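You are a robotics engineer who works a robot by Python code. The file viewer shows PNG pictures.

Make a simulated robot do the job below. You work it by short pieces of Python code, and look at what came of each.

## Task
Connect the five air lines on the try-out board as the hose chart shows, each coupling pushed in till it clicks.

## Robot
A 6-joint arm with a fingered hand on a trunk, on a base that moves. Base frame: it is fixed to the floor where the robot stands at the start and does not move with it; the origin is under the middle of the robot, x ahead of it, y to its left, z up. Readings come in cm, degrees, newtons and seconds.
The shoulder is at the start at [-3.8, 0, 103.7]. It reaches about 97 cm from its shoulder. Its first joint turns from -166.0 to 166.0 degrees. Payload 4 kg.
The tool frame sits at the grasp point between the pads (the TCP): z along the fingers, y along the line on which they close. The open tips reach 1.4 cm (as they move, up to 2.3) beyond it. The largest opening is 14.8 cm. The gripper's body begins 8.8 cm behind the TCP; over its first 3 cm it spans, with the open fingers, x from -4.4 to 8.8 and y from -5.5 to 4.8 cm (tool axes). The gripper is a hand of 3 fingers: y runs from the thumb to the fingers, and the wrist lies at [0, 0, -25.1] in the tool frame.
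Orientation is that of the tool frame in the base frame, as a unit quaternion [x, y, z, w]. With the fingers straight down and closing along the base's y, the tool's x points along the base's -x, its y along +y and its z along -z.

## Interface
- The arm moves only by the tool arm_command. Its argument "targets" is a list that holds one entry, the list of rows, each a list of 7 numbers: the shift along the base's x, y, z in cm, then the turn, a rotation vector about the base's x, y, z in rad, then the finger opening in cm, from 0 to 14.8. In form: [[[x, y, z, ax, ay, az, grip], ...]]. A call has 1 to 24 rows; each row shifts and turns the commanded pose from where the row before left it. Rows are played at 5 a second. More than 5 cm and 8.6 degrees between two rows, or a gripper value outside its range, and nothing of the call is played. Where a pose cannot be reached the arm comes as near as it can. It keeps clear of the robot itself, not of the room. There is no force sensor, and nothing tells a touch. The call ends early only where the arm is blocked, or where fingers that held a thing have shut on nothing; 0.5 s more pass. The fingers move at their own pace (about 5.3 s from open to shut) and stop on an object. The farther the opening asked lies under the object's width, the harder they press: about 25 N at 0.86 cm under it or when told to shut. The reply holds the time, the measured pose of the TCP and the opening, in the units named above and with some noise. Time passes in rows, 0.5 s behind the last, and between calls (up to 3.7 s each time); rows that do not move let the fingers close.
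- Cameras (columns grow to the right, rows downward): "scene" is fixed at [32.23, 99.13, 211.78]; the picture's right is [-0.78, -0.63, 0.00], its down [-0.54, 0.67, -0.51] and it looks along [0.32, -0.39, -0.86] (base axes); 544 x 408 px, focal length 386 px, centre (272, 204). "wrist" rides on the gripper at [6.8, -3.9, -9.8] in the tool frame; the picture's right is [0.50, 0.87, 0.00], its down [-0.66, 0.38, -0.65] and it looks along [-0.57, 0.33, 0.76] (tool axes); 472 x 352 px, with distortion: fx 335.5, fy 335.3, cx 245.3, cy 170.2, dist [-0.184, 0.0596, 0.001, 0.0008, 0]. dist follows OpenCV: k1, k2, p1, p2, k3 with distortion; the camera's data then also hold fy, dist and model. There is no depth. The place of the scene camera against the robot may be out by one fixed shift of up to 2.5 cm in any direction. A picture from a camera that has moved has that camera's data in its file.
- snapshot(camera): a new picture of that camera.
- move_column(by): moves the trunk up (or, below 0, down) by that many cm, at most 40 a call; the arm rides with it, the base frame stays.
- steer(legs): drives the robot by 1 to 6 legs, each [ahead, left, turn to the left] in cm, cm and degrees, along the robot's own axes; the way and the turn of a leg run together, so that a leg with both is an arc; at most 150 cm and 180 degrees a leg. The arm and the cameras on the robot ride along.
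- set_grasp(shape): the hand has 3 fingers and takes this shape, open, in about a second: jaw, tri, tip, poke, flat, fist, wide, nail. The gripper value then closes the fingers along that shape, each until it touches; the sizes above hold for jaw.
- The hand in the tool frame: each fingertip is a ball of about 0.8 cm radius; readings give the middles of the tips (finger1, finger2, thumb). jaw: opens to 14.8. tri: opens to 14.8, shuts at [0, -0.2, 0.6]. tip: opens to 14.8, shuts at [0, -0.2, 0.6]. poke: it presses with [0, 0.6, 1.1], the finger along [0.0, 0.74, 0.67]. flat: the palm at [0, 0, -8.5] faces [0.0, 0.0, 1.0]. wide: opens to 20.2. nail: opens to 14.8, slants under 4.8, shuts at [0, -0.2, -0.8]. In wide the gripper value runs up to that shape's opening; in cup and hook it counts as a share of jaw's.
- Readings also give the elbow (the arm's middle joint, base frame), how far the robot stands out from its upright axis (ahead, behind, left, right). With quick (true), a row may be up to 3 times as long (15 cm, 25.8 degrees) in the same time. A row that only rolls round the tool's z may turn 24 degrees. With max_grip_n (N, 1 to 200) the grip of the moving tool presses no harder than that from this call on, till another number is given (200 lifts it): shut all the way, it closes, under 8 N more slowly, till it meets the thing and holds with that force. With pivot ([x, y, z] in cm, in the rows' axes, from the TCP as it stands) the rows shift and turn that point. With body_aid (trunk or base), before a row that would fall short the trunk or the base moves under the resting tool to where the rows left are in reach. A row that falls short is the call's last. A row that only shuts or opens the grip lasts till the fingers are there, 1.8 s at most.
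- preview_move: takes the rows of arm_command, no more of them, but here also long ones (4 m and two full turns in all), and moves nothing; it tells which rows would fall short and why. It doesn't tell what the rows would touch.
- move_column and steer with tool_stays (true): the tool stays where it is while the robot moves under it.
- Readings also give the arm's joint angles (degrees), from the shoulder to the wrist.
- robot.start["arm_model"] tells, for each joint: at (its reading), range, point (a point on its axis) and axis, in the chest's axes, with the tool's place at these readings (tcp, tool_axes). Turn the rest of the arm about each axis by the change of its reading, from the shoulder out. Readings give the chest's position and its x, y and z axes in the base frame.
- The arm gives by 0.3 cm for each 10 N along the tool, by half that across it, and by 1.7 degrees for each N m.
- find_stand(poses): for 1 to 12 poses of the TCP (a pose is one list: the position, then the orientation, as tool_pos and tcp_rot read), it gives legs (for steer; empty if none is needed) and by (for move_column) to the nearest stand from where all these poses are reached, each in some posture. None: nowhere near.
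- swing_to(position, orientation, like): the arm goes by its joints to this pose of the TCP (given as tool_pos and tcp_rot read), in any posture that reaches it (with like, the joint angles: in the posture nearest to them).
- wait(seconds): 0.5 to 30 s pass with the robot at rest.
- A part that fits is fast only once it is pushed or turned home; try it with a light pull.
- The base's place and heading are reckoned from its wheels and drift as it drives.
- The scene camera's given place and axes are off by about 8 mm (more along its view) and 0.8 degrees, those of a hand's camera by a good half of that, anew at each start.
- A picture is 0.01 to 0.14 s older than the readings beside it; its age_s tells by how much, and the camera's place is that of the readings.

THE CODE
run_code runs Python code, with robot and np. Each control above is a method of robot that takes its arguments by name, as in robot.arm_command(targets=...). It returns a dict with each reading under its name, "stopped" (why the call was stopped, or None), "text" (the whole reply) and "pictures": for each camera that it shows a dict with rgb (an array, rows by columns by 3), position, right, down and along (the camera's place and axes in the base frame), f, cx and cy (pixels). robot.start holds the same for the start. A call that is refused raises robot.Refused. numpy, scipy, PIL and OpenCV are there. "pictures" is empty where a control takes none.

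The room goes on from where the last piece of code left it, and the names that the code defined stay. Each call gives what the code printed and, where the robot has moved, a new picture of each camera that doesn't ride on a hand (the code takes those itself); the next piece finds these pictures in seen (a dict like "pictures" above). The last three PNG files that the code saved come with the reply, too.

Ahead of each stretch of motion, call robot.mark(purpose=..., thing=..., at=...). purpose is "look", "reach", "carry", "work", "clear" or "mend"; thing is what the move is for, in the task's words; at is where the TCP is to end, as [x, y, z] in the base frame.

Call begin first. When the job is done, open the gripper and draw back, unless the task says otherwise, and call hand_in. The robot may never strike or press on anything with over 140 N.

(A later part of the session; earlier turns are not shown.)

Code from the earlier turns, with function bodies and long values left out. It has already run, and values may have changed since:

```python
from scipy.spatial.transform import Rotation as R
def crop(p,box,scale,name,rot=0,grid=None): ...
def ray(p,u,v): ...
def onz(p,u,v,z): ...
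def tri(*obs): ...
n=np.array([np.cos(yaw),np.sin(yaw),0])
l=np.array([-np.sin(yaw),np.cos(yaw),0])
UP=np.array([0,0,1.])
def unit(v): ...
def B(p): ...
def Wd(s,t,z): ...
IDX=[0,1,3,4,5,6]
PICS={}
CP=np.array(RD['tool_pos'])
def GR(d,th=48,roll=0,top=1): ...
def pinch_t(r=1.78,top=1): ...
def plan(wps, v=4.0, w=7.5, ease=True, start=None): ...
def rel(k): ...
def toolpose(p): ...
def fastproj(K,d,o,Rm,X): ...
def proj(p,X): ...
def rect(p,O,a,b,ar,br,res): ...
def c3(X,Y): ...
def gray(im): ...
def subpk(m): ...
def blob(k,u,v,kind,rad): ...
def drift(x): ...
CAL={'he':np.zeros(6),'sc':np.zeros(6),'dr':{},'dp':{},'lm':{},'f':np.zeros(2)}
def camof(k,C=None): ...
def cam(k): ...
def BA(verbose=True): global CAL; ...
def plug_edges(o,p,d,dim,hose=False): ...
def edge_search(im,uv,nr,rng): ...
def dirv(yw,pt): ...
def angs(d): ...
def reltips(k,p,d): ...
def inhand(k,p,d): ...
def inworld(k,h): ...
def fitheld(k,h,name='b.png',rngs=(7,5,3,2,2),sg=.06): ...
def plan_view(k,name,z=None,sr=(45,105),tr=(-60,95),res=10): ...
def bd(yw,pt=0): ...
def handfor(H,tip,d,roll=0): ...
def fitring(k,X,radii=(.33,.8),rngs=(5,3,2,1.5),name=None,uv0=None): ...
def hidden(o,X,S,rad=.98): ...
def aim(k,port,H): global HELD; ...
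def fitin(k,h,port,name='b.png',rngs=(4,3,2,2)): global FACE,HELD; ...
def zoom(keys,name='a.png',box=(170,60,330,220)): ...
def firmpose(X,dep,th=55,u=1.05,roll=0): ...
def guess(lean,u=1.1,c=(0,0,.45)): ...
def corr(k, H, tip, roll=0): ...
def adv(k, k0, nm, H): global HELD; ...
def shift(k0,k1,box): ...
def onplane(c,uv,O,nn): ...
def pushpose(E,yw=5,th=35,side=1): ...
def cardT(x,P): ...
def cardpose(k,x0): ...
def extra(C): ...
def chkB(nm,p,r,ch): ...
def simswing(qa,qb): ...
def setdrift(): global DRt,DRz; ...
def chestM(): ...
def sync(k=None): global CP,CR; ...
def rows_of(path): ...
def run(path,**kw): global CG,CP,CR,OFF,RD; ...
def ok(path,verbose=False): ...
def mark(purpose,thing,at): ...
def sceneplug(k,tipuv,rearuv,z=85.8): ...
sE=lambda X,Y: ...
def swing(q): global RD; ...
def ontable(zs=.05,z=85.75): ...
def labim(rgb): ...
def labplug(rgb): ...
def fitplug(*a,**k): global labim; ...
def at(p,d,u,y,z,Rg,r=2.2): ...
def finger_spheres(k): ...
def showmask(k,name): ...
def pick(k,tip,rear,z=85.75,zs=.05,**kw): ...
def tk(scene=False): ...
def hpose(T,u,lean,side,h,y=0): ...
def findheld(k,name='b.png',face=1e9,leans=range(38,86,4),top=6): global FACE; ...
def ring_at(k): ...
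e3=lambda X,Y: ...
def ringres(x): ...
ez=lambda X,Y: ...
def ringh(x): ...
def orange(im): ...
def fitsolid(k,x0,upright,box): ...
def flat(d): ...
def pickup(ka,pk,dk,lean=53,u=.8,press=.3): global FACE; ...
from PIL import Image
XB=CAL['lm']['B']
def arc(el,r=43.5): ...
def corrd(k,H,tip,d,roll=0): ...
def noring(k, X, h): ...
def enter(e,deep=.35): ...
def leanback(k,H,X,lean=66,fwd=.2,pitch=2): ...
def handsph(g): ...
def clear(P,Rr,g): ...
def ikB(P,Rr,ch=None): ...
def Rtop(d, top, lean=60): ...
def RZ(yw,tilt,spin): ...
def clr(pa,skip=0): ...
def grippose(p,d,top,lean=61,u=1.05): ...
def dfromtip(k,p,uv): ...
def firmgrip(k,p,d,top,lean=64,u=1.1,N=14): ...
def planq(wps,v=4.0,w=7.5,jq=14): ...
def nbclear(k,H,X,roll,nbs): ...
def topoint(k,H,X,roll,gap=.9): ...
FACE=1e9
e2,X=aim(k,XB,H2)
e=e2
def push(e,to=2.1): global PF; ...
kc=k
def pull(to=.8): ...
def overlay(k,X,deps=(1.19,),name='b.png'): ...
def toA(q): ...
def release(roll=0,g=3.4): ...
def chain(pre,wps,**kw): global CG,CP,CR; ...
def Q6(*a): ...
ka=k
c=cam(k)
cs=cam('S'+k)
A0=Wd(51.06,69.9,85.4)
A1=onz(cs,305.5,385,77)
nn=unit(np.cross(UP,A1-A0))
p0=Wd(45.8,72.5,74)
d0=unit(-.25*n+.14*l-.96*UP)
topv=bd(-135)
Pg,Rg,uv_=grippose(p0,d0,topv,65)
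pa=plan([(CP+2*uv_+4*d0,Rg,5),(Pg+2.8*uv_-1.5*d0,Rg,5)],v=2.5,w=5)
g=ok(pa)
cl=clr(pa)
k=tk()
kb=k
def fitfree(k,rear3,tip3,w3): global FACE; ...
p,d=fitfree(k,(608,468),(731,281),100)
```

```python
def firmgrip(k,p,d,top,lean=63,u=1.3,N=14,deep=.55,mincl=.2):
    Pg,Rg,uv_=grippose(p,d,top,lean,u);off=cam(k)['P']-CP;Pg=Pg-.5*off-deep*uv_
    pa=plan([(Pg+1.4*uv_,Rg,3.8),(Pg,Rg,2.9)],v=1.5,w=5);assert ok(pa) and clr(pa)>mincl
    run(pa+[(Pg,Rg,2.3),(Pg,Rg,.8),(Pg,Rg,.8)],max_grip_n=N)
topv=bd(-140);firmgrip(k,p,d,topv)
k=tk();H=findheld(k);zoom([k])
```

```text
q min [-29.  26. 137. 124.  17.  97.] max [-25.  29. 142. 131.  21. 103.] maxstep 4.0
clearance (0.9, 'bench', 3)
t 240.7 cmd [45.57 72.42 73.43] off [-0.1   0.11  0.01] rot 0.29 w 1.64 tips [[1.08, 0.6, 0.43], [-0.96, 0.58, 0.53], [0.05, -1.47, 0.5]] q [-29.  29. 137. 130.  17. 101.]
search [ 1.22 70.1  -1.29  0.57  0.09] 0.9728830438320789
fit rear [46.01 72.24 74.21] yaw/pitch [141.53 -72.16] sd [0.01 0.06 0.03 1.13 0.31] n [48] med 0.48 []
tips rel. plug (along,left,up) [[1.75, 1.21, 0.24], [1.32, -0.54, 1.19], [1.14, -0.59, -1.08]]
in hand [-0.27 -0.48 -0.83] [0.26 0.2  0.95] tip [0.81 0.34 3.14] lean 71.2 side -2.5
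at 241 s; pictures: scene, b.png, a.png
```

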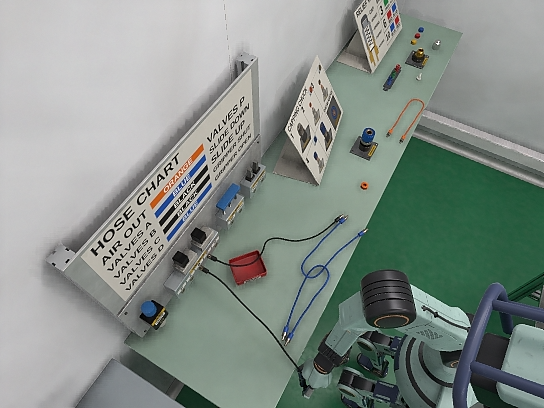

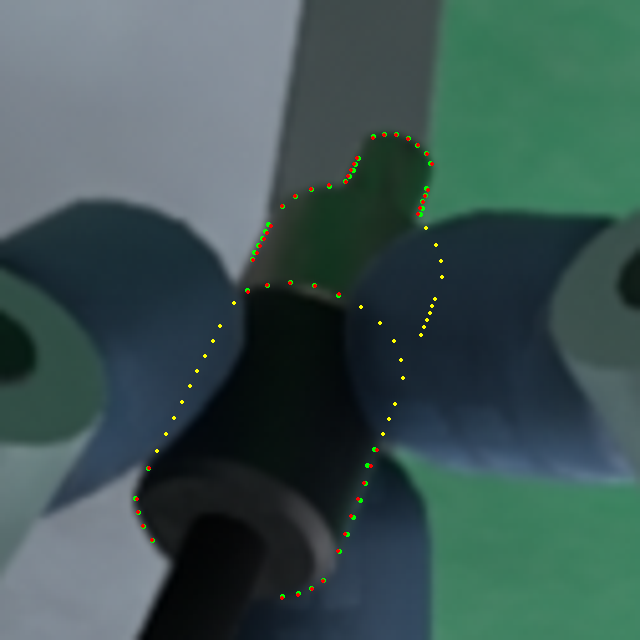

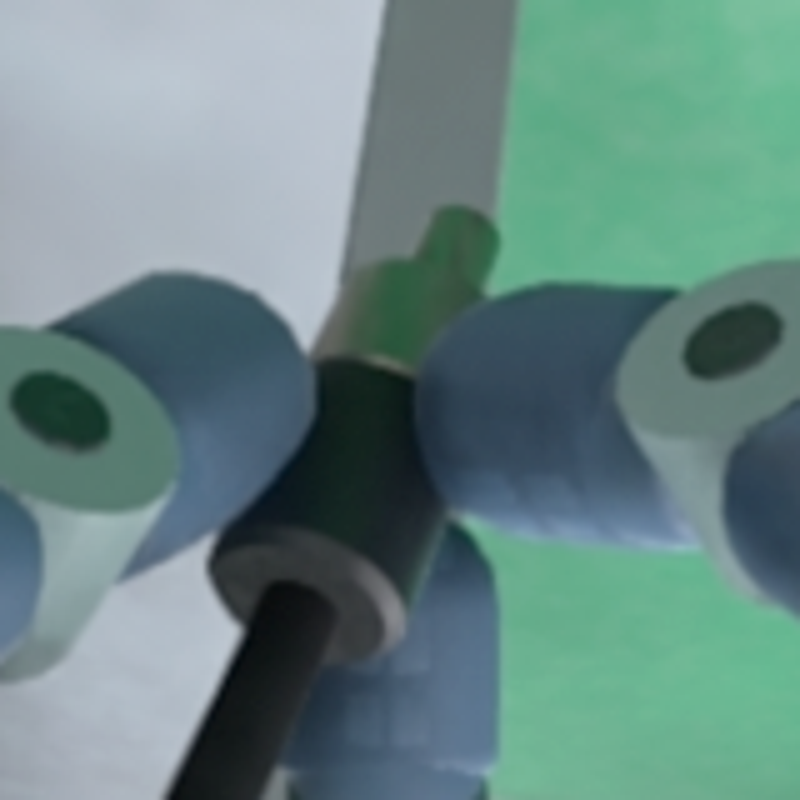

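```python
XU=CAL['lm']['UP'];Pend,Rend=handfor(H,XU-2.5*n+.8*UP,n)
def RT(tilt_yaw,tilt,topyaw):
    # tool z tilted `tilt` from straight down toward bench yaw tilt_yaw; finger 1 on the side topyaw
    return R.from_rotvec(-np.radians(tilt)*bd(tilt_yaw+90))*GR(bd(topyaw),0)
wps=[(Wd(44.5,71,88),RT(90,16,-128),None,'A'),(Wd(51,65,100),RT(60,18,-100),None,'A'),(Q6(-4,-6,126,25,-8,82),None),(Wd(79,43,104),RT(0,60,-8),None),(Pend,Rend,None)]
pa=planq(wps,v=3.6,w=7.5);print(len(pa));g=ok(pa,True);cl=clr(pa);print(np.round([np.linalg.norm(x[0]-XB+3*n) for x in pa]))
```

```text
[[-29.0, 29.0, 137.0, 128.0, 17.0, 103.0], [-33.0, 5.0, 134.0, 19.0, 25.0, -156.0], [-23.0, -10.0, 126.0, 10.0, 40.0, 175.0], [-4.0, -6.0, 126.0, 25.0, -8.0, 82.0], [5.0, 7.0, 117.0, -18.0, -16.0, 84.0], [7.0, 27.0, 112.0, -14.0, -42.0, 69.0]]
116
q min [ -33.  -10.  112.  -18.  -42. -154.] max [  7.  29. 137. 130.  40. 175.] maxstep 9.0
would fall short: row 22, 23 (row 22: joint 6 at its end (1 is at the shoulder); short by 1.6 cm and 5.0 degrees; another posture of the arm reaches the last pose; with body_aid the robot looks for a place from which the rows are in reach)
2 tcp [45. 73. 74.] q [-29.  29. 137. 124.  17.  90.] wr [44. 63. 97.] el [ 39.  57. 131.]  
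5 tcp [45. 73. 75.] q [-29.  28. 137. 119.  17.  74.] wr [44. 63. 98.] el [ 39.  57. 131.]  
8 tcp [45. 74. 76.] q [-30.  26. 137. 113.  17.  57.] wr [44. 63. 98.] el [ 38.  56. 132.]  
11 tcp [45. 74. 76.] q [-30.  25. 137. 107.  18.  41.] wr [44. 63. 99.] el [ 38.  56. 132.]  
14 tcp [44. 75. 77.] q [-30.  24. 137. 101.  18.  25.] wr [ 44.  63. 100.] el [ 37.  56. 133.]  
17 tcp [44. 75. 78.] q [-31.  23. 137.  95.  18.   8.] wr [ 44.  64. 100.] el [ 37.  56. 133.]  
20 tcp [43. 75. 79.] q [-31.  22. 137.  89.  19.  -8.] wr [ 44.  64. 101.] el [ 36.  55. 134.]  
23 tcp [43. 75. 79.] q [-31.  21. 136.  83.  19. -23.] wr [ 44.  64. 102.] el [ 36.  55. 134.]  
26 tcp [43. 75. 80.] q [-31.  19. 136.  77.  19. -39.] wr [ 44.  64. 103.] el [ 35.  55. 135.]  
29 tcp [43. 75. 81.] q [-32.  18. 136.  70.  20. -55.] wr [ 44.  64. 103.] el [ 34.  54. 135.]  
32 tcp [42. 75. 81.] q [-32.  17. 136.  63.  20. -70.] wr [ 44.  64. 104.] el [ 34.  54. 136.]  
35 tcp [42. 74. 82.] q [-32.  15. 136.  57.  20. -85.] wr [ 44.  64. 105.] el [ 33.  54. 136.]  
38 tcp [42. 74. 83.] q [ -32.   14.  136.   50.   21. -101.] wr [ 44.  64. 106.] el [ 32.  53. 137.]  
41 tcp [43. 73. 84.] q [ -33.   12.  136.   42.   21. -116.] wr [ 44.  64. 107.] el [ 32.  53. 137.]  
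44 tcp [43. 72. 85.] q [ -33.   10.  135.   35.   22. -130.] wr [ 45.  64. 108.] el [ 31.  52. 138.]  
47 tcp [43. 72. 86.] q [ -33.    8.  135.   27.   23. -145.] wr [ 45.  64. 110.] el [ 30.  51. 138.]  
50 tcp [45. 71. 89.] q [ -33.    3.  134.   18.   26. -154.] wr [ 45.  64. 113.] el [ 27.  50. 139.]  
53 tcp [46. 71. 91.] q [ -33.    1.  133.   16.   28. -130.] wr [ 45.  64. 115.] el [ 26.  49. 140.]  
56 tcp [46. 71. 92.] q [ -32.   -0.  132.   15.   29. -107.] wr [ 45.  63. 116.] el [ 25.  48. 140.]  
59 tcp [46. 70. 93.] q [-32.  -2. 132.  15.  30. -84.] wr [ 45.  63. 117.] el [ 25.  48. 140.]  
62 tcp [47. 70. 94.] q [-32.  -3. 131.  14.  31. -61.] wr [ 45.  63. 117.] el [ 24.  48. 140.]  
65 tcp [47. 70. 94.] q [-31.  -3. 131.  13.  32. -38.] wr [ 45.  63. 118.] el [ 24.  47. 140.]  
68 tcp [47. 70. 95.] q [-31.  -4. 130.  13.  33. -16.] wr [ 45.  62. 119.] el [ 23.  47. 141.]  
71 tcp [48. 69. 96.] q [-30.  -5. 130.  13.  34.   7.] wr [ 46.  62. 120.] el [ 23.  47. 141.]  
74 tcp [48. 69. 96.] q [-30.  -6. 129.  12.  35.  29.] wr [ 46.  62. 120.] el [ 22.  46. 141.]  
77 tcp [48. 69. 97.] q [-29.  -7. 129.  12.  36.  52.] wr [ 46.  62. 121.] el [ 22.  46. 141.]  
80 tcp [49. 68. 98.] q [-29.  -7. 128.  12.  36.  74.] wr [ 46.  61. 121.] el [ 21.  46. 141.]  
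83 tcp [49. 68. 98.] q [-28.  -8. 128.  11.  37.  96.] wr [ 46.  61. 122.] el [ 21.  46. 141.]  
86 tcp [49. 68. 99.] q [-27.  -8. 127.  11.  38. 118.] wr [ 46.  60. 123.] el [ 21.  46. 141.]  
89 tcp [50. 67. 99.] q [-27.  -9. 127.  11.  39. 140.] wr [ 46.  60. 123.] el [ 20.  46. 141.]  
92 tcp [ 50.  66. 100.] q [-25.  -9. 127.  11.  40. 162.] wr [ 47.  59. 124.] el [ 20.  45. 141.]  
94 tcp [ 51.  65. 100.] q [-23. -10. 126.  10.  40. 175.] wr [ 47.  58. 124.] el [ 20.  45. 141.] LIMIT [6] 
95 tcp [ 53.  64. 100.] q [-21. -10. 126.  12.  36. 166.] wr [ 48.  57. 124.] el [ 20.  46. 141.]  
98 tcp [ 59.  63. 102.] q [-17.  -9. 126.  16.  25. 141.] wr [ 48.  55. 123.] el [ 20.  46. 141.]  
101 tcp [ 64.  59. 104.] q [-13.  -8. 126.  20.  13. 115.] wr [ 49.  53. 123.] el [ 21.  46. 141.]  
104 tcp [ 69.  54. 106.] q [ -8.  -7. 126.  23.  -0.  91.] wr [ 50.  51. 122.] el [ 21.  46. 141.]  
107 tcp [ 73.  46. 107.] q [ -1.  -4. 125.  15. -10.  82.] wr [ 52.  47. 121.] el [ 24.  46. 140.]  
110 tcp [ 77.  44. 106.] q [  3.   2. 120. -10. -13.  83.] wr [ 55.  44. 119.] el [ 27.  46. 139.]  
113 tcp [83. 42. 99.] q [  7.  19. 114. -17. -30.  76.] wr [ 60.  41. 109.] el [ 37.  45. 135.]  
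115 tcp [85. 42. 95.] q [  7.  27. 112. -14. -42.  69.] wr [ 62.  41. 103.] el [ 41.  44. 131.]  
clearance (-2.0, 'bench', 6)
[49. 49. 49. 49. 49. 49. 49. 49. 49. 49. 49. 49. 49. 49. 49. 49. 49. 49. 49. 50. 50. 50. 50. 50. 50. 50. 50. 50. 50. 50. 50. 50. 50. 50. 49. 49. 49.
 49. 49. 49. 49. 49. 48. 48. 48. 48. 47. 47. 47. 46. 45. 45. 44. 44. 44. 44. 44. 43. 43. 43. 43. 43. 43. 43. 42. 42. 42. 42. 42. 42. 42. 42. 41. 41.
 41. 41. 41. 41. 41. 41. 41. 40. 40. 40. 40. 40. 40. 40. 40. 39. 39. 39. 39. 39. 38. 36. 34. 32. 30. 29. 27. 26. 25. 24. 23. 24. 25. 25. 24. 24. 23.
 22. 21. 20. 19. 19.]
at 241 s; pictures: scene
```

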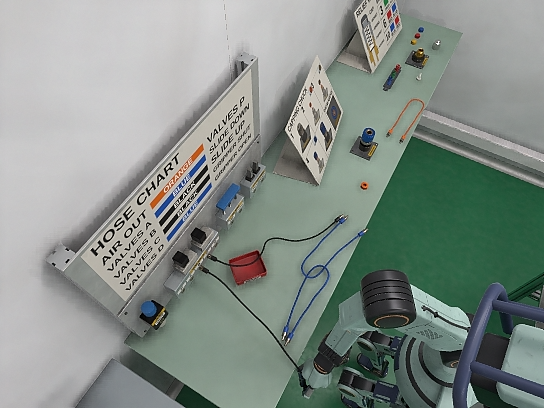

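```python
wps=[(Q6(-31,4,140,108,14,110),None),(Q6(-20,-8,132,62,5,102),None),(Q6(-3,-4,125,18,-10,85),None),(Q6(5,9,117,-6,-23,75),None),(Pend,Rend,None)]
pa=planq(wps,v=3.6,w=7.5);print(len(pa));g=ok(pa,True);cl=clr(pa);assert g and cl>.7 and len(pa)<36
mark('carry','black hose to SLIDE UP',XU-3*n);run(pa)
def arrive(X0):
    global k,ka,H,e,X,FACE
    k=tk(True);ka=k;FACE=1e9;H=fitheld(k,H,rngs=(4,3,2,2))
    Image.fromarray(cam(k)['rgb']).resize((944,704),Image.BICUBIC).save('w.png')
    crop(cam('S'+k),(130,150,400,400),4,'s.png');e,X=aim(k,X0,H)
arrive(XU)
```

```text
[[-29.0, 29.0, 137.0, 128.0, 17.0, 103.0], [-31.0, 4.0, 140.0, 108.0, 14.0, 110.0], [-20.0, -8.0, 132.0, 62.0, 5.0, 102.0], [-3.0, -4.0, 125.0, 18.0, -10.0, 85.0], [5.0, 9.0, 117.0, -6.0, -23.0, 75.0], [7.0, 27.0, 112.0, -14.0, -42.0, 69.0]]
30
q min [-31.  -8. 112. -14. -42.  69.] max [  7.  29. 140. 130.  17. 110.] maxstep 6.0
2 tcp [48. 74. 81.] q [-30.  18. 139. 122.  16. 107.] wr [ 43.  63. 103.] el [ 35.  54. 135.]  
5 tcp [50. 75. 90.] q [-31.   4. 140. 107.  14. 110.] wr [ 43.  62. 111.] el [ 27.  50. 139.]  
8 tcp [54. 72. 96.] q [-28.  -4. 137.  88.  11. 108.] wr [ 44.  60. 115.] el [ 23.  47. 141.]  
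11 tcp [ 59.  68. 100.] q [-23.  -7. 134.  70.   7. 104.] wr [ 45.  58. 119.] el [ 21.  46. 141.]  
14 tcp [ 64.  62. 103.] q [-17.  -8. 131.  53.   2.  99.] wr [ 47.  55. 120.] el [ 21.  46. 141.]  
17 tcp [ 68.  55. 104.] q [-10.  -7. 128.  36.  -3.  93.] wr [ 49.  52. 121.] el [ 22.  46. 141.]  
20 tcp [ 72.  49. 107.] q [ -4.  -4. 126.  21.  -9.  86.] wr [ 51.  49. 120.] el [ 23.  47. 141.]  
23 tcp [ 77.  44. 108.] q [  2.   1. 121.   5. -16.  80.] wr [ 55.  45. 119.] el [ 27.  46. 140.]  
26 tcp [ 83.  41. 102.] q [  6.  15. 115. -10. -29.  73.] wr [ 60.  42. 112.] el [ 35.  45. 136.]  
29 tcp [85. 42. 95.] q [  7.  27. 112. -14. -42.  69.] wr [ 62.  41. 103.] el [ 41.  44. 131.]  
clearance (-1.1, 'bench', 2)
Traceback (most recent call last):
  File "code121", line 2, in <module>
    pa=planq(wps,v=3.6,w=7.5);print(len(pa));g=ok(pa,True);cl=clr(pa);assert g and cl>.7 and len(pa)<36
                                                                             ^^^^^^^^^^^^^^^^^^^^^^^^^^
AssertionError
at 241 s; pictures: scene
```

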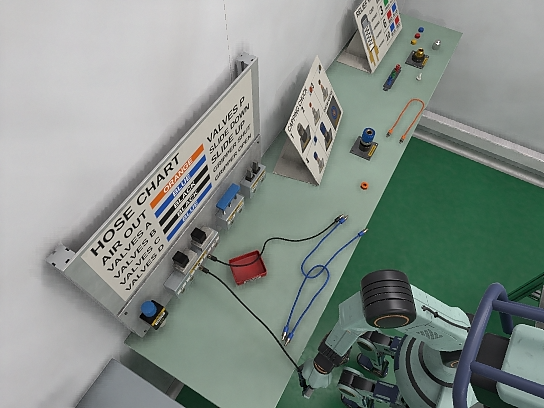

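```python
wps=[(Q6(-31,17,140,98,16,128),None),(Q6(-31,3,138,66,16,145),None),(Q6(-19,-8,131,40,7,122),None),(Q6(-3,-3,125,15,-9,90),None),(Q6(5,11,117,-6,-23,75),None),(Pend,Rend,None)]
pa=planq(wps,v=3.6,w=7.5);print(len(pa));g=ok(pa);cl=clr(pa);assert g and cl>.6 and len(pa)<36
mark('carry','black hose to SLIDE UP',XU-3*n);run(pa)
def arrive(X0):
    global k,ka,H,e,X,FACE
    k=tk(True);ka=k;FACE=1e9;H=fitheld(k,H,rngs=(4,3,2,2))
    Image.fromarray(cam(k)['rgb']).resize((944,704),Image.BICUBIC).save('w.png')
    crop(cam('S'+k),(130,150,400,400),4,'s.png');e,X=aim(k,X0,H)
arrive(XU)
```

```text
[[-29.0, 29.0, 137.0, 128.0, 17.0, 103.0], [-31.0, 17.0, 140.0, 98.0, 16.0, 128.0], [-31.0, 3.0, 138.0, 66.0, 16.0, 145.0], [-19.0, -8.0, 131.0, 40.0, 7.0, 122.0], [-3.0, -3.0, 125.0, 15.0, -9.0, 90.0], [5.0, 11.0, 117.0, -6.0, -23.0, 75.0], [7.0, 27.0, 112.0, -14.0, -42.0, 69.0]]
28
q min [-31.  -8. 112. -14. -42.  69.] max [  7.  29. 140. 130.  17. 145.] maxstep 14.0
clearance (1.3, 'bench', 0)
t 244.1 cmd [ 63.89  61.63 102.62] off [ 0.07  0.05 -0.07] rot 0.14 w 1.61 tips [[1.08, 0.6, 0.43], [-1.02, 0.61, 0.43], [0.05, -1.47, 0.5]] q [-16.  -8. 130.  34.   5. 118.]
t 247.5 cmd [85.41 41.58 95.13] off [-0.29  0.1  -0.05] rot 0.33 w 1.61 tips [[1.08, 0.6, 0.43], [-1.02, 0.61, 0.43], [0.05, -1.47, 0.5]] q [  7.  27. 112. -15. -42.  69.]
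fit rear [84.32 41.9  94.8 ] yaw/pitch [ 9.33 -0.18] sd [0.05 0.04 0.05 0.42 0.4 ] n [45] med 0.5 []
tips rel. plug (along,left,up) [[1.64, -0.14, 1.32], [1.11, -1.22, -0.4], [1.04, 1.12, -0.52]]
in hand [-0.35 -0.47 -0.7 ] [0.25 0.2  0.95] tip [0.71 0.36 3.27] lean 71.2 side -2.5
ring w86 [91.15 41.8  94.1 ] [0.51 0.89] 64 0.08 [264.93  81.66]
port - tip [ 2.64 -0.1  -0.68] dir [ 1.  0. -0.]
at 248 s; pictures: scene, b.png, w.png, s.png
```

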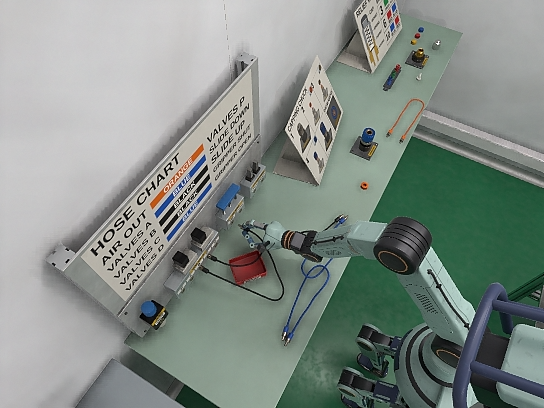

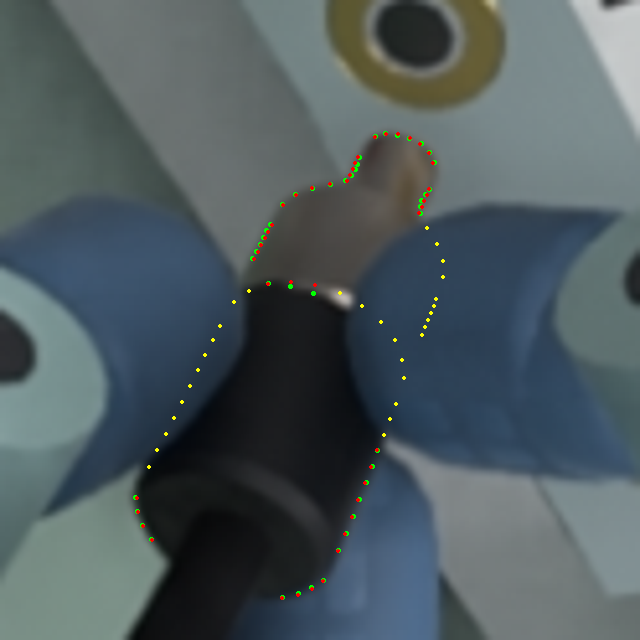

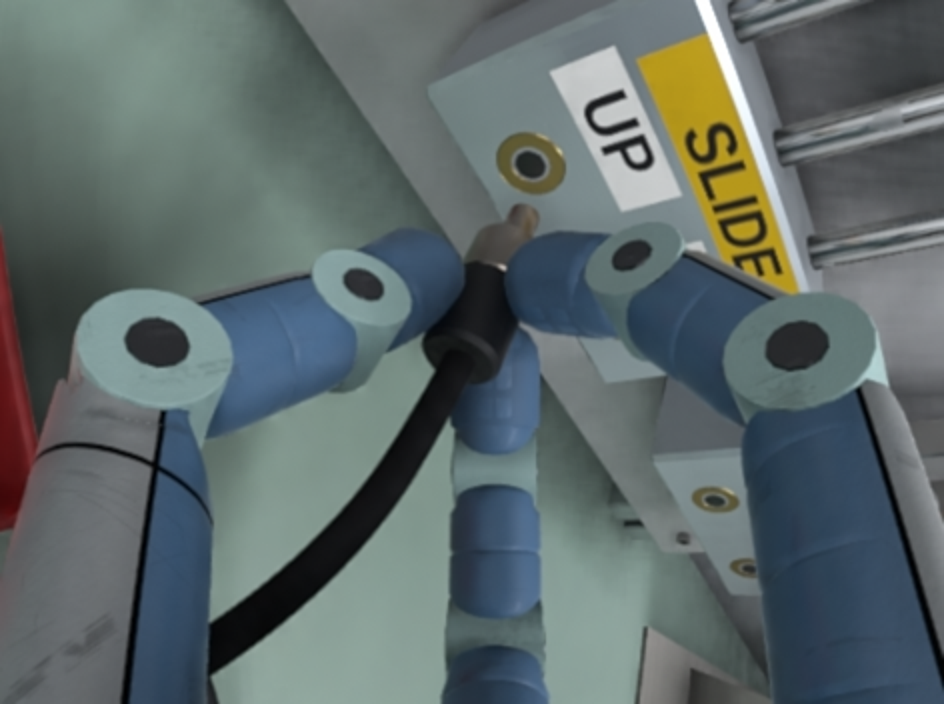

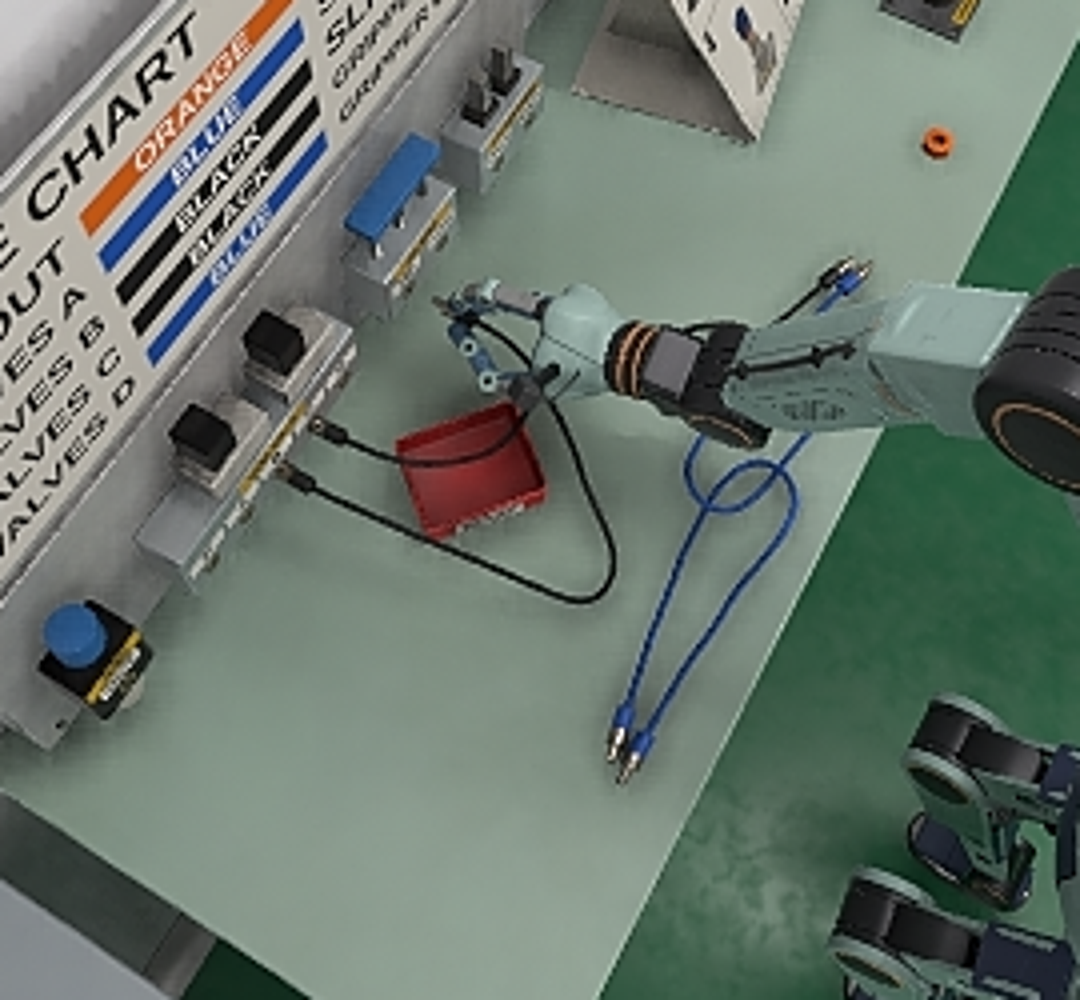

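```python
def seat(X0,what,roll=0,to=2.1):
    global k,kb,kc,H,e,X,FACE
    topoint(k,H,X,roll)
    k=tk();kb=k;e1,X=aim(k,X0,H);FACE=1e9;H2=fitheld(noring(k,X,H),H,rngs=(2,2,1.5));e2,X=aim(k,X0,H2);zoom([k])
    assert np.linalg.norm(e1-e2)<.17 and np.linalg.norm(e2-(e2@n)*n)<.35
    H=H2;e=(e1+2*e2)/3;mark('work',what,CP+e+1.2*n);push(e,to);o1=OFF[0]
    kc=tk();pull();k=tk();zoom([kb,kc,k]);overlay(k,X);print('advance pushed %.2f, pulled %.2f'%(to+o1,.8+OFF[0]))
seat(XU,'black hose into SLIDE UP')
```

```text
q min [  7.  27. 108. -15. -42.  69.] max [  7.  30. 112. -14. -41.  69.] maxstep 2.0
t 248.6 cmd [87.15 41.48 94.44] off [-0.1   0.05  0.06] rot 0.22 w 1.61 tips [[1.08, 0.6, 0.43], [-1.02, 0.61, 0.43], [0.05, -1.47, 0.5]] q [  7.  30. 108. -14. -41.  69.]
ring w87 [91.15 41.77 94.14] [0.51 0.88] 49 0.07 [264.23  97.51]
port - tip [ 0.71  0.06 -0.04] dir [ 1. -0.  0.]
fit rear [86.22 41.74 94.23] yaw/pitch [ 9.   -0.38] sd [0.05 0.04 0.05 0.45 0.4 ] n [44] med 0.42 []
tips rel. plug (along,left,up) [[1.66, -0.16, 1.29], [1.15, -1.25, -0.43], [1.07, 1.09, -0.57]]
in hand [-0.31 -0.48 -0.74] [0.25 0.2  0.95] tip [0.72 0.35 3.24] lean 71.6 side -2.8
ring w87 [91.15 41.77 94.14] [0.51 0.88] 49 0.07 [264.23  97.51]
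port - tip [ 0.74  0.05 -0.06] dir [ 1.   -0.01 -0.01]
t 251.0 cmd [89.98 41.53 94.38] off [-0.65 -0.01  0.15] rot 0.26 w 1.78 tips [[1.02, 0.49, 0.31], [-1.04, 0.47, 0.38], [0.05, -1.47, 0.5]] q [  7.  32. 103. -15. -38.  70.]
t 251.9 cmd [88.68 41.53 94.38] off [0.35 0.1  0.03] rot 0.27 w 1.68 tips [[0.95, 0.61, 0.36], [-1.03, 0.63, 0.39], [0.05, -1.47, 0.5]] q [  7.  31. 104. -14. -39.  70.]
advance pushed 1.45, pulled 1.15
at 252 s; pictures: scene, a.png, b.png
```

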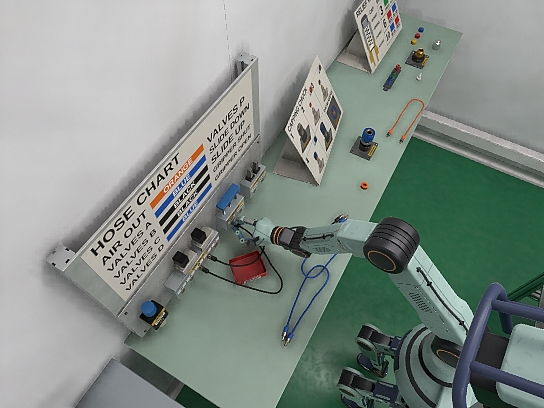

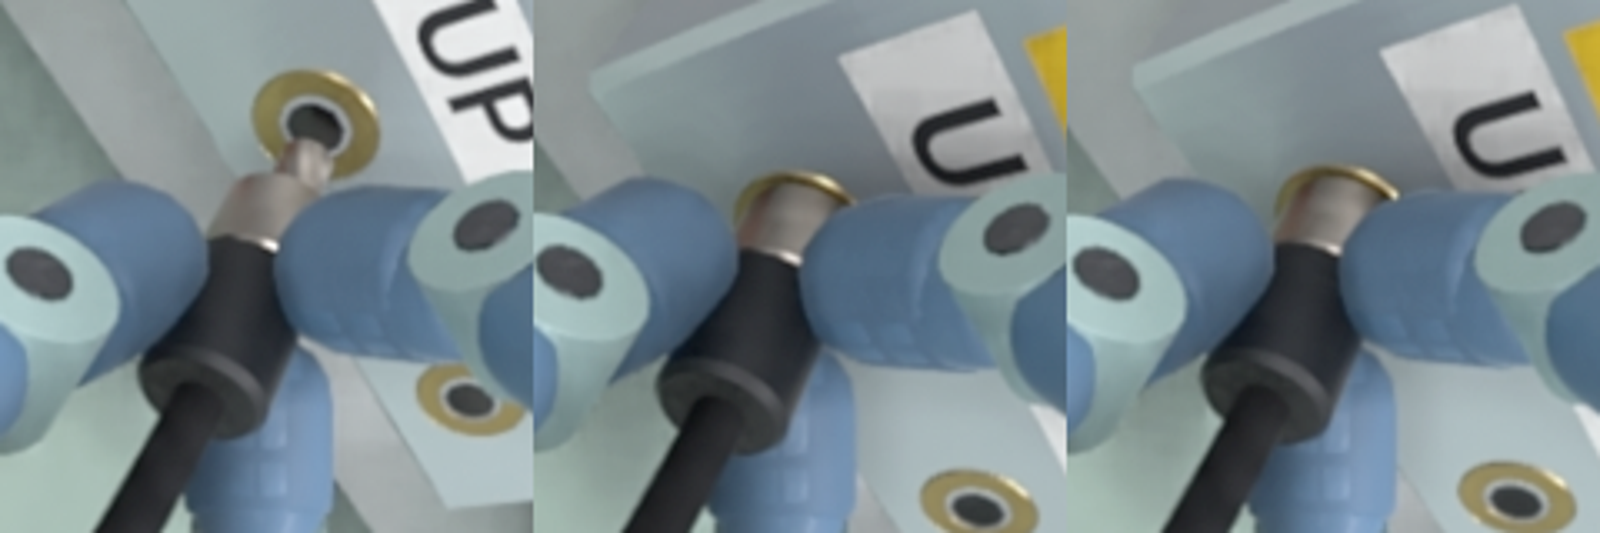

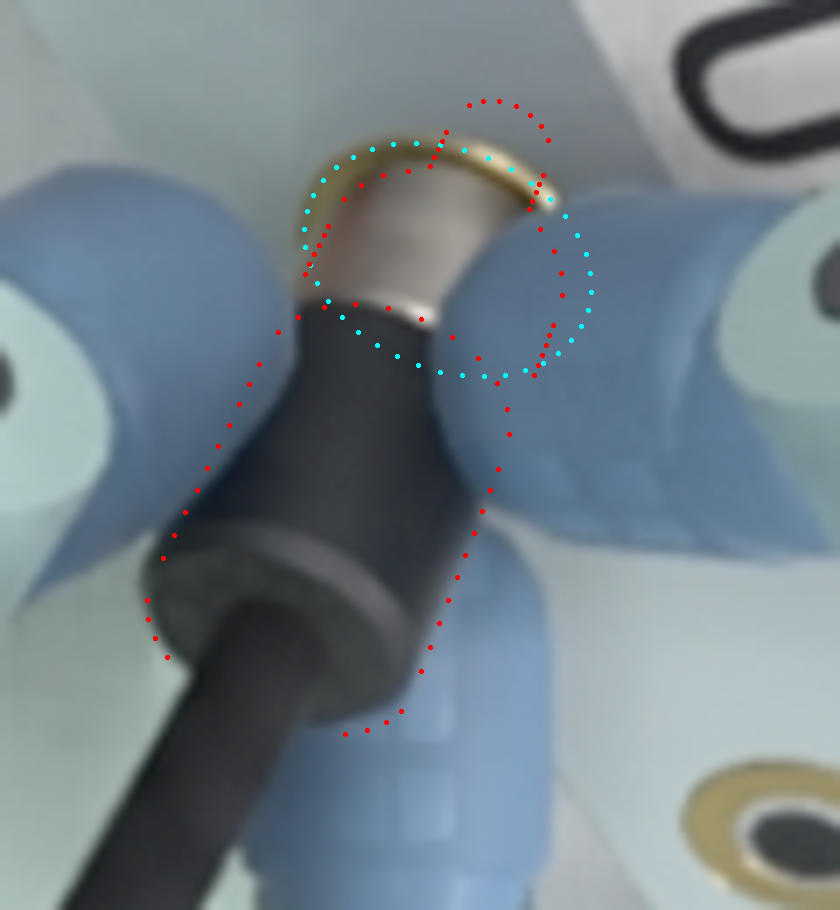

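```python
ks=[x for x in PICS if x[0]=='S'];print(ks[-5:]);kS='Sw83' if 'Sw83' in PICS else ks[-2]
cs=cam(kS);crop(np.clip((cs['rgb']/255.)**.7*290,0,255).astype(np.uint8),(275,200,385,350),8,'a.png',grid=10)
p0=Wd(51.4,20,85.8);d0=bd(-112)
def edgepose(p,d,roll,lean=64,u=1.3,out=.5,z=85.92):
    r=GR(flat(d),lean,roll);Q=p+u*d-out*n;Q[2]=z;return Q-r.apply([0,0,.57]),r
Pg,Rg=edgepose(p0,d0,28);q=ikB(Pg,Rg);print(q[IDX].round(0),clear(Pg,Rg,3.4),clear(Pg,Rg,1.2))
print(ikB(Pg+5*UP-2*d0,Rg)[IDX].round(0))
```

```text
['Sw76', 'Sw77', 'Sw81', 'Sw83', 'Sw86']
[  6.  32. 126.  98. -67.  77.] (0.0, 'bench') (0.0, 'bench')
[  4.  24. 126. 103. -70.  70.]
at 252 s; pictures: a.png
```

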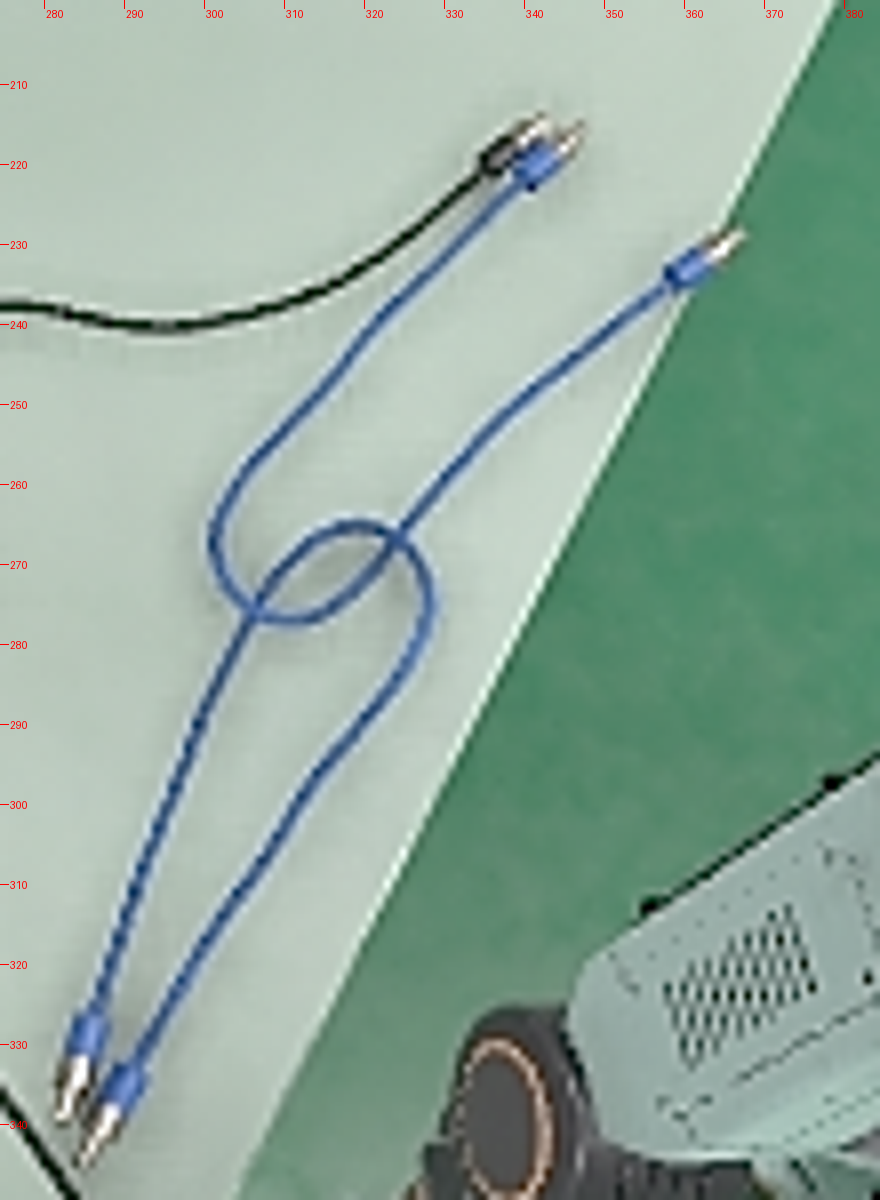

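```python
pa=chain(release(0),[(Wd(74,34,102),GR(bd(-35),62,8),4),(Wd(55,21,96),GR(bd(-98),62,24),4),(Pg+3.6*UP-1.0*d0,Rg,4)],v=4.2,w=8.2)
print(len(pa));g=ok(pa);cl=clr(pa,4);assert g and cl>1 and len(pa)<36
mark('clear','SLIDE UP plug',pa[4][0]);run(pa[:5]);kr=tk()
mark('reach','blue hose plug',Pg);run(pa[5:])
k=tk(True);ka=k
def big(k,name='w.png'): Image.fromarray(np.clip((cam(k)['rgb']/255.)**.8*270,0,255).astype(np.uint8)).resize((1416,1056),Image.BICUBIC).save(name)
big(k);zoom([kr],box=(150,40,330,220))
```

```text
[[7.0, 26.0, 109.0, -16.0, -37.0, 70.0], [2.0, 7.0, 124.0, 54.0, -32.0, 34.0], [4.0, 14.0, 129.0, 95.0, -63.0, 57.0], [5.0, 26.0, 126.0, 101.0, -69.0, 72.0]]
22
q min [  2.   7. 104. -16. -69.  34.] max [  7.  31. 128. 101. -32.  72.] maxstep 14.0
clearance (1.4, 'bench', 21)
t 254.0 cmd [86.8  41.53 97.58] off [ 0.04  0.07 -0.06] rot 0.20 w 3.41 tips [[2.2, 1.27, 0.56], [-2.24, 1.28, 0.55], [-0.02, -2.42, 0.51]] q [  7.  26. 109. -15. -37.  70.]
t 258.0 cmd [50.87 20.24 89.74] off [ 0.05  0.08 -0.03] rot 0.27 w 3.88 tips [[2.4, 1.38, 0.6], [-2.44, 1.29, 0.62], [-0.06, -2.77, 0.67]] q [  5.  26. 126. 102. -69.  72.]
at 258 s; pictures: scene, w.png, a.png
```

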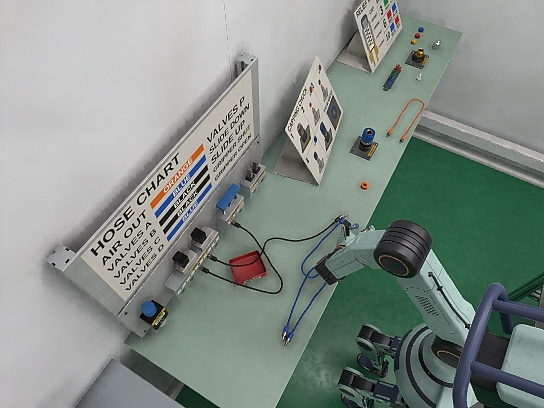

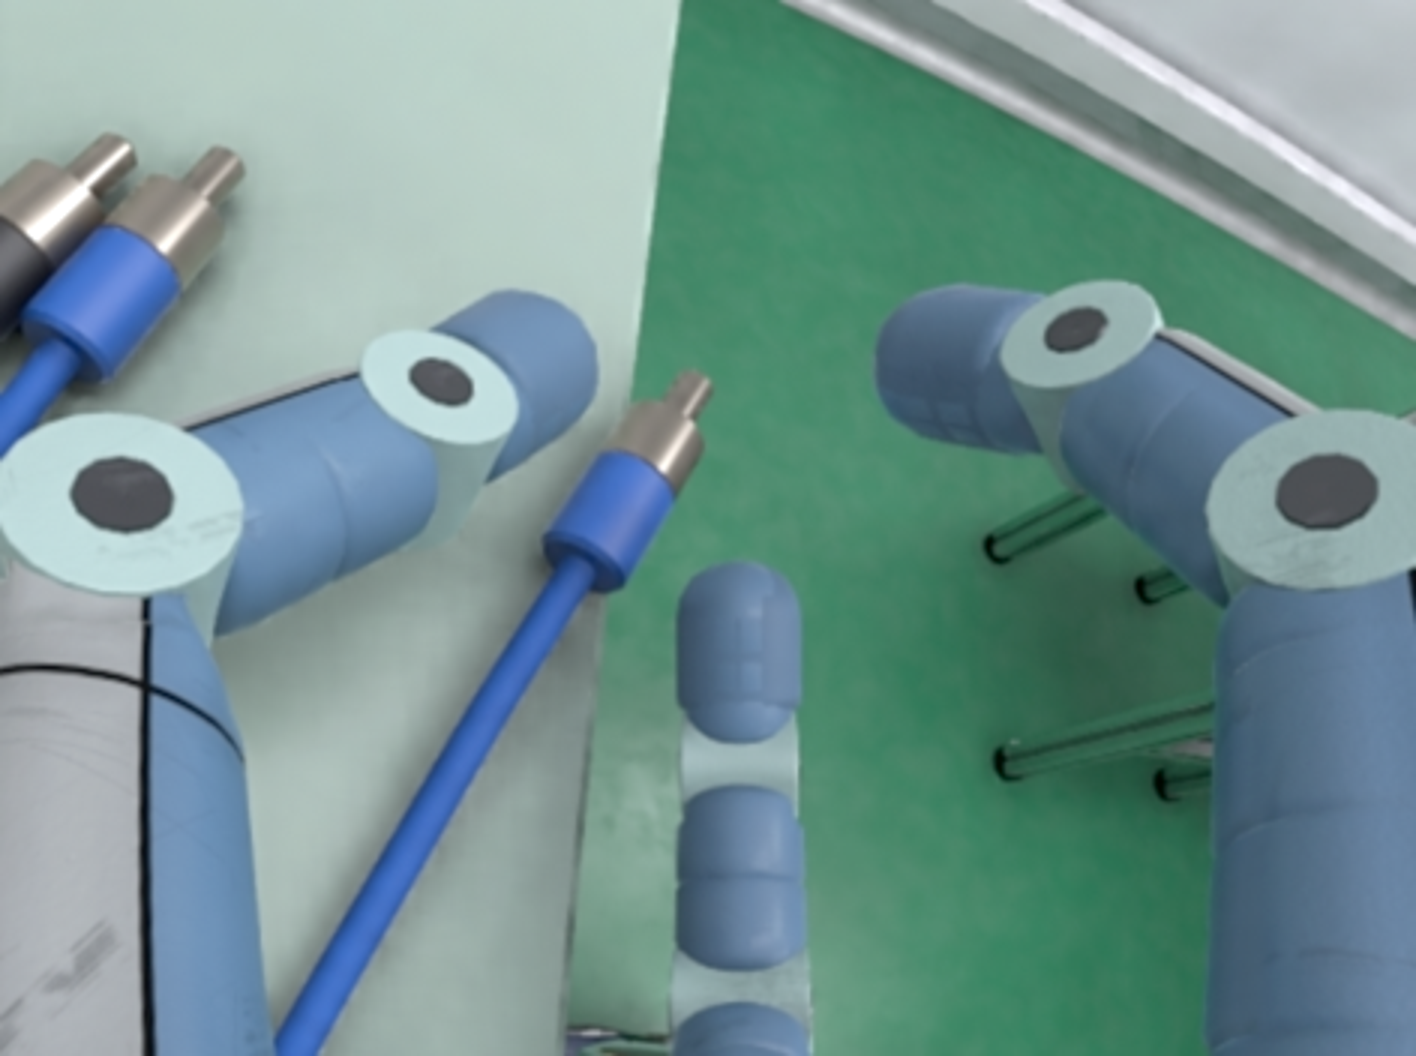

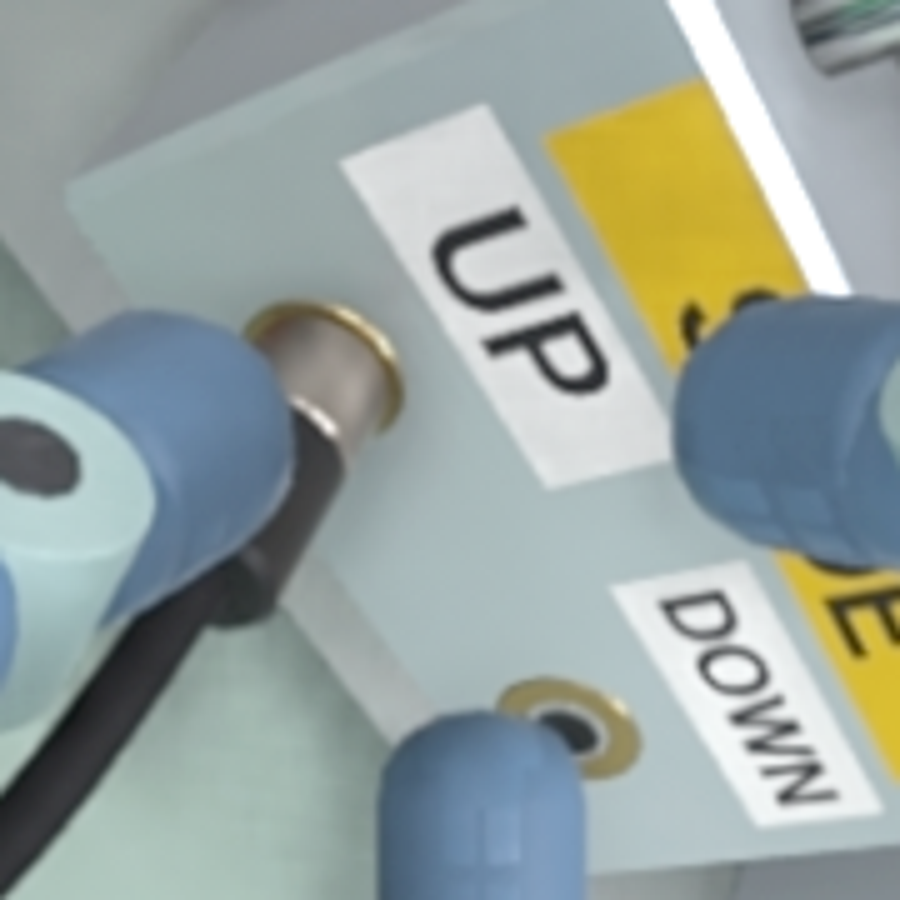

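```python
FACE=1e9;c=cam(k)
pA,dA=pick(k,(230,160),(65,345),z=85.8,zs=.3,name='b.png',hose=True)
p,d=pick(k,(697,382),(583,562),z=85.8,zs=.15,hose=True)
for uv in[(681,0),(655,200),(637,340),(603,620),(580,850)]: print(B(onz(c,*c3(*uv),85.0)))
```

```text
fit rear [59.54 18.62 85.78] yaw/pitch [-97.01  -1.26] sd [0.02 0.03 0.06 0.23 0.51] n [84] med 0.47 []
fit rear [51.6  20.02 85.67] yaw/pitch [-104.85   -0.65] sd [0.02 0.04 0.07 0.15 0.51] n [86] med 0.5 []
[50.75  5.48 85.  ]
[50.81 11.82 85.  ]
[50.86 15.23 85.  ]
[50.96 20.61 85.  ]
[50.99 24.2  85.  ]
at 258 s; pictures: b.png, c.png
```

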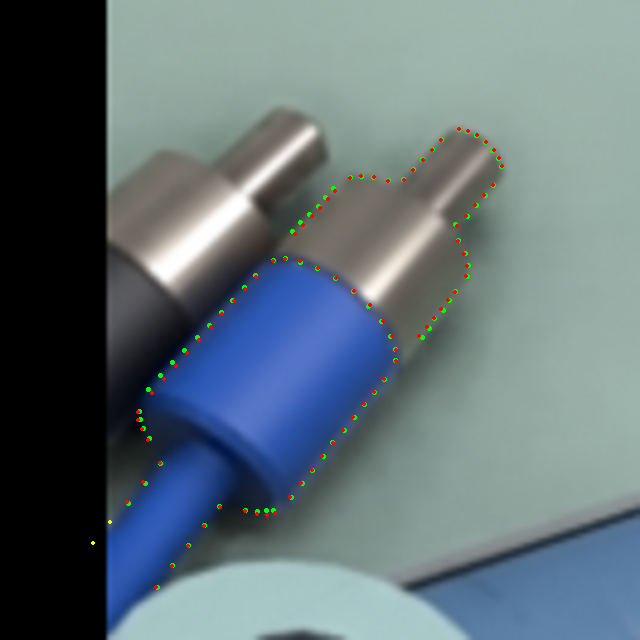

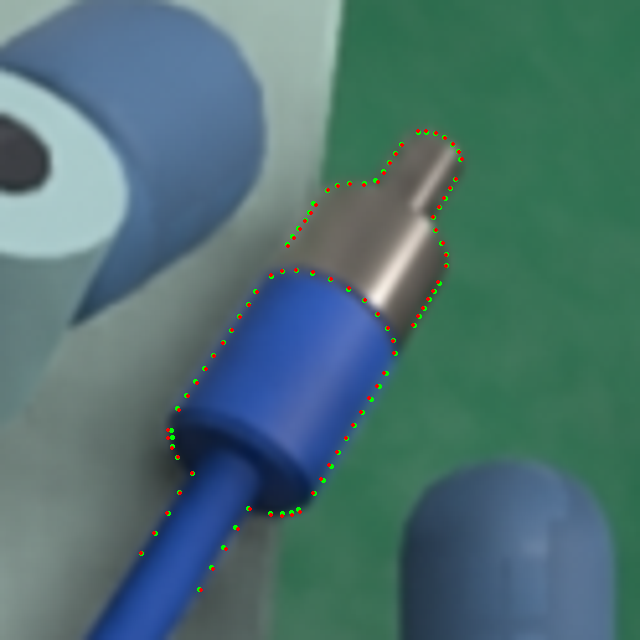

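```python
def edgegrip(k,p,d,roll,sedge,z=85.87,u=1.3,lean=64,g0=4):
    d=flat(d);out=max((p+u*d)@n-(sedge-.33),.1);Pg,Rg=edgepose(p,d,roll,lean,u,out,z);Pg=Pg-.5*(cam(k)['P']-CP);print('out',out)
    pa=plan([(Pg+1.5*UP-.3*n,Rg,g0),(Pg,Rg,g0)],v=1.3,w=5);assert ok(pa)
    run(pa+[(Pg,Rg,2.6),(Pg,Rg,.8),(Pg,Rg,.8)],max_grip_n=14)
edgegrip(k,p,d,28,50.93)
k=tk();H=findheld(k);zoom([k])
```

```text
out 0.47173475124144915
q min [  5.  26. 124. 101. -69.  72.] max [  6.  32. 126. 102. -68.  76.] maxstep 2.0
t 260.5 cmd [50.68 19.33 86.09] off [ 0.07  0.09 -0.05] rot 0.63 w 2.28 tips [[1.04, 0.53, 0.2], [-1.09, 0.76, 0.28], [0.02, -1.44, 0.33]] q [  6.  32. 124. 100. -68.  76.]
search [ 0.98 69.81 -2.13  0.46  0.06] 1.2301897660412122
fit rear [51.25 20.16 85.88] yaw/pitch [-102.53   -6.41] sd [0.02 0.03 0.05 0.21 0.43] n [48] med 0.37 []
tips rel. plug (along,left,up) [[1.46, -0.58, 1.23], [0.99, -0.94, -0.83], [0.93, 1.31, 0.18]]
in hand [-0.5  -0.34 -0.72] [0.28 0.19 0.94] tip [0.67 0.45 3.22] lean 70.4 side -1.4
at 260 s; pictures: scene, b.png, a.png
```

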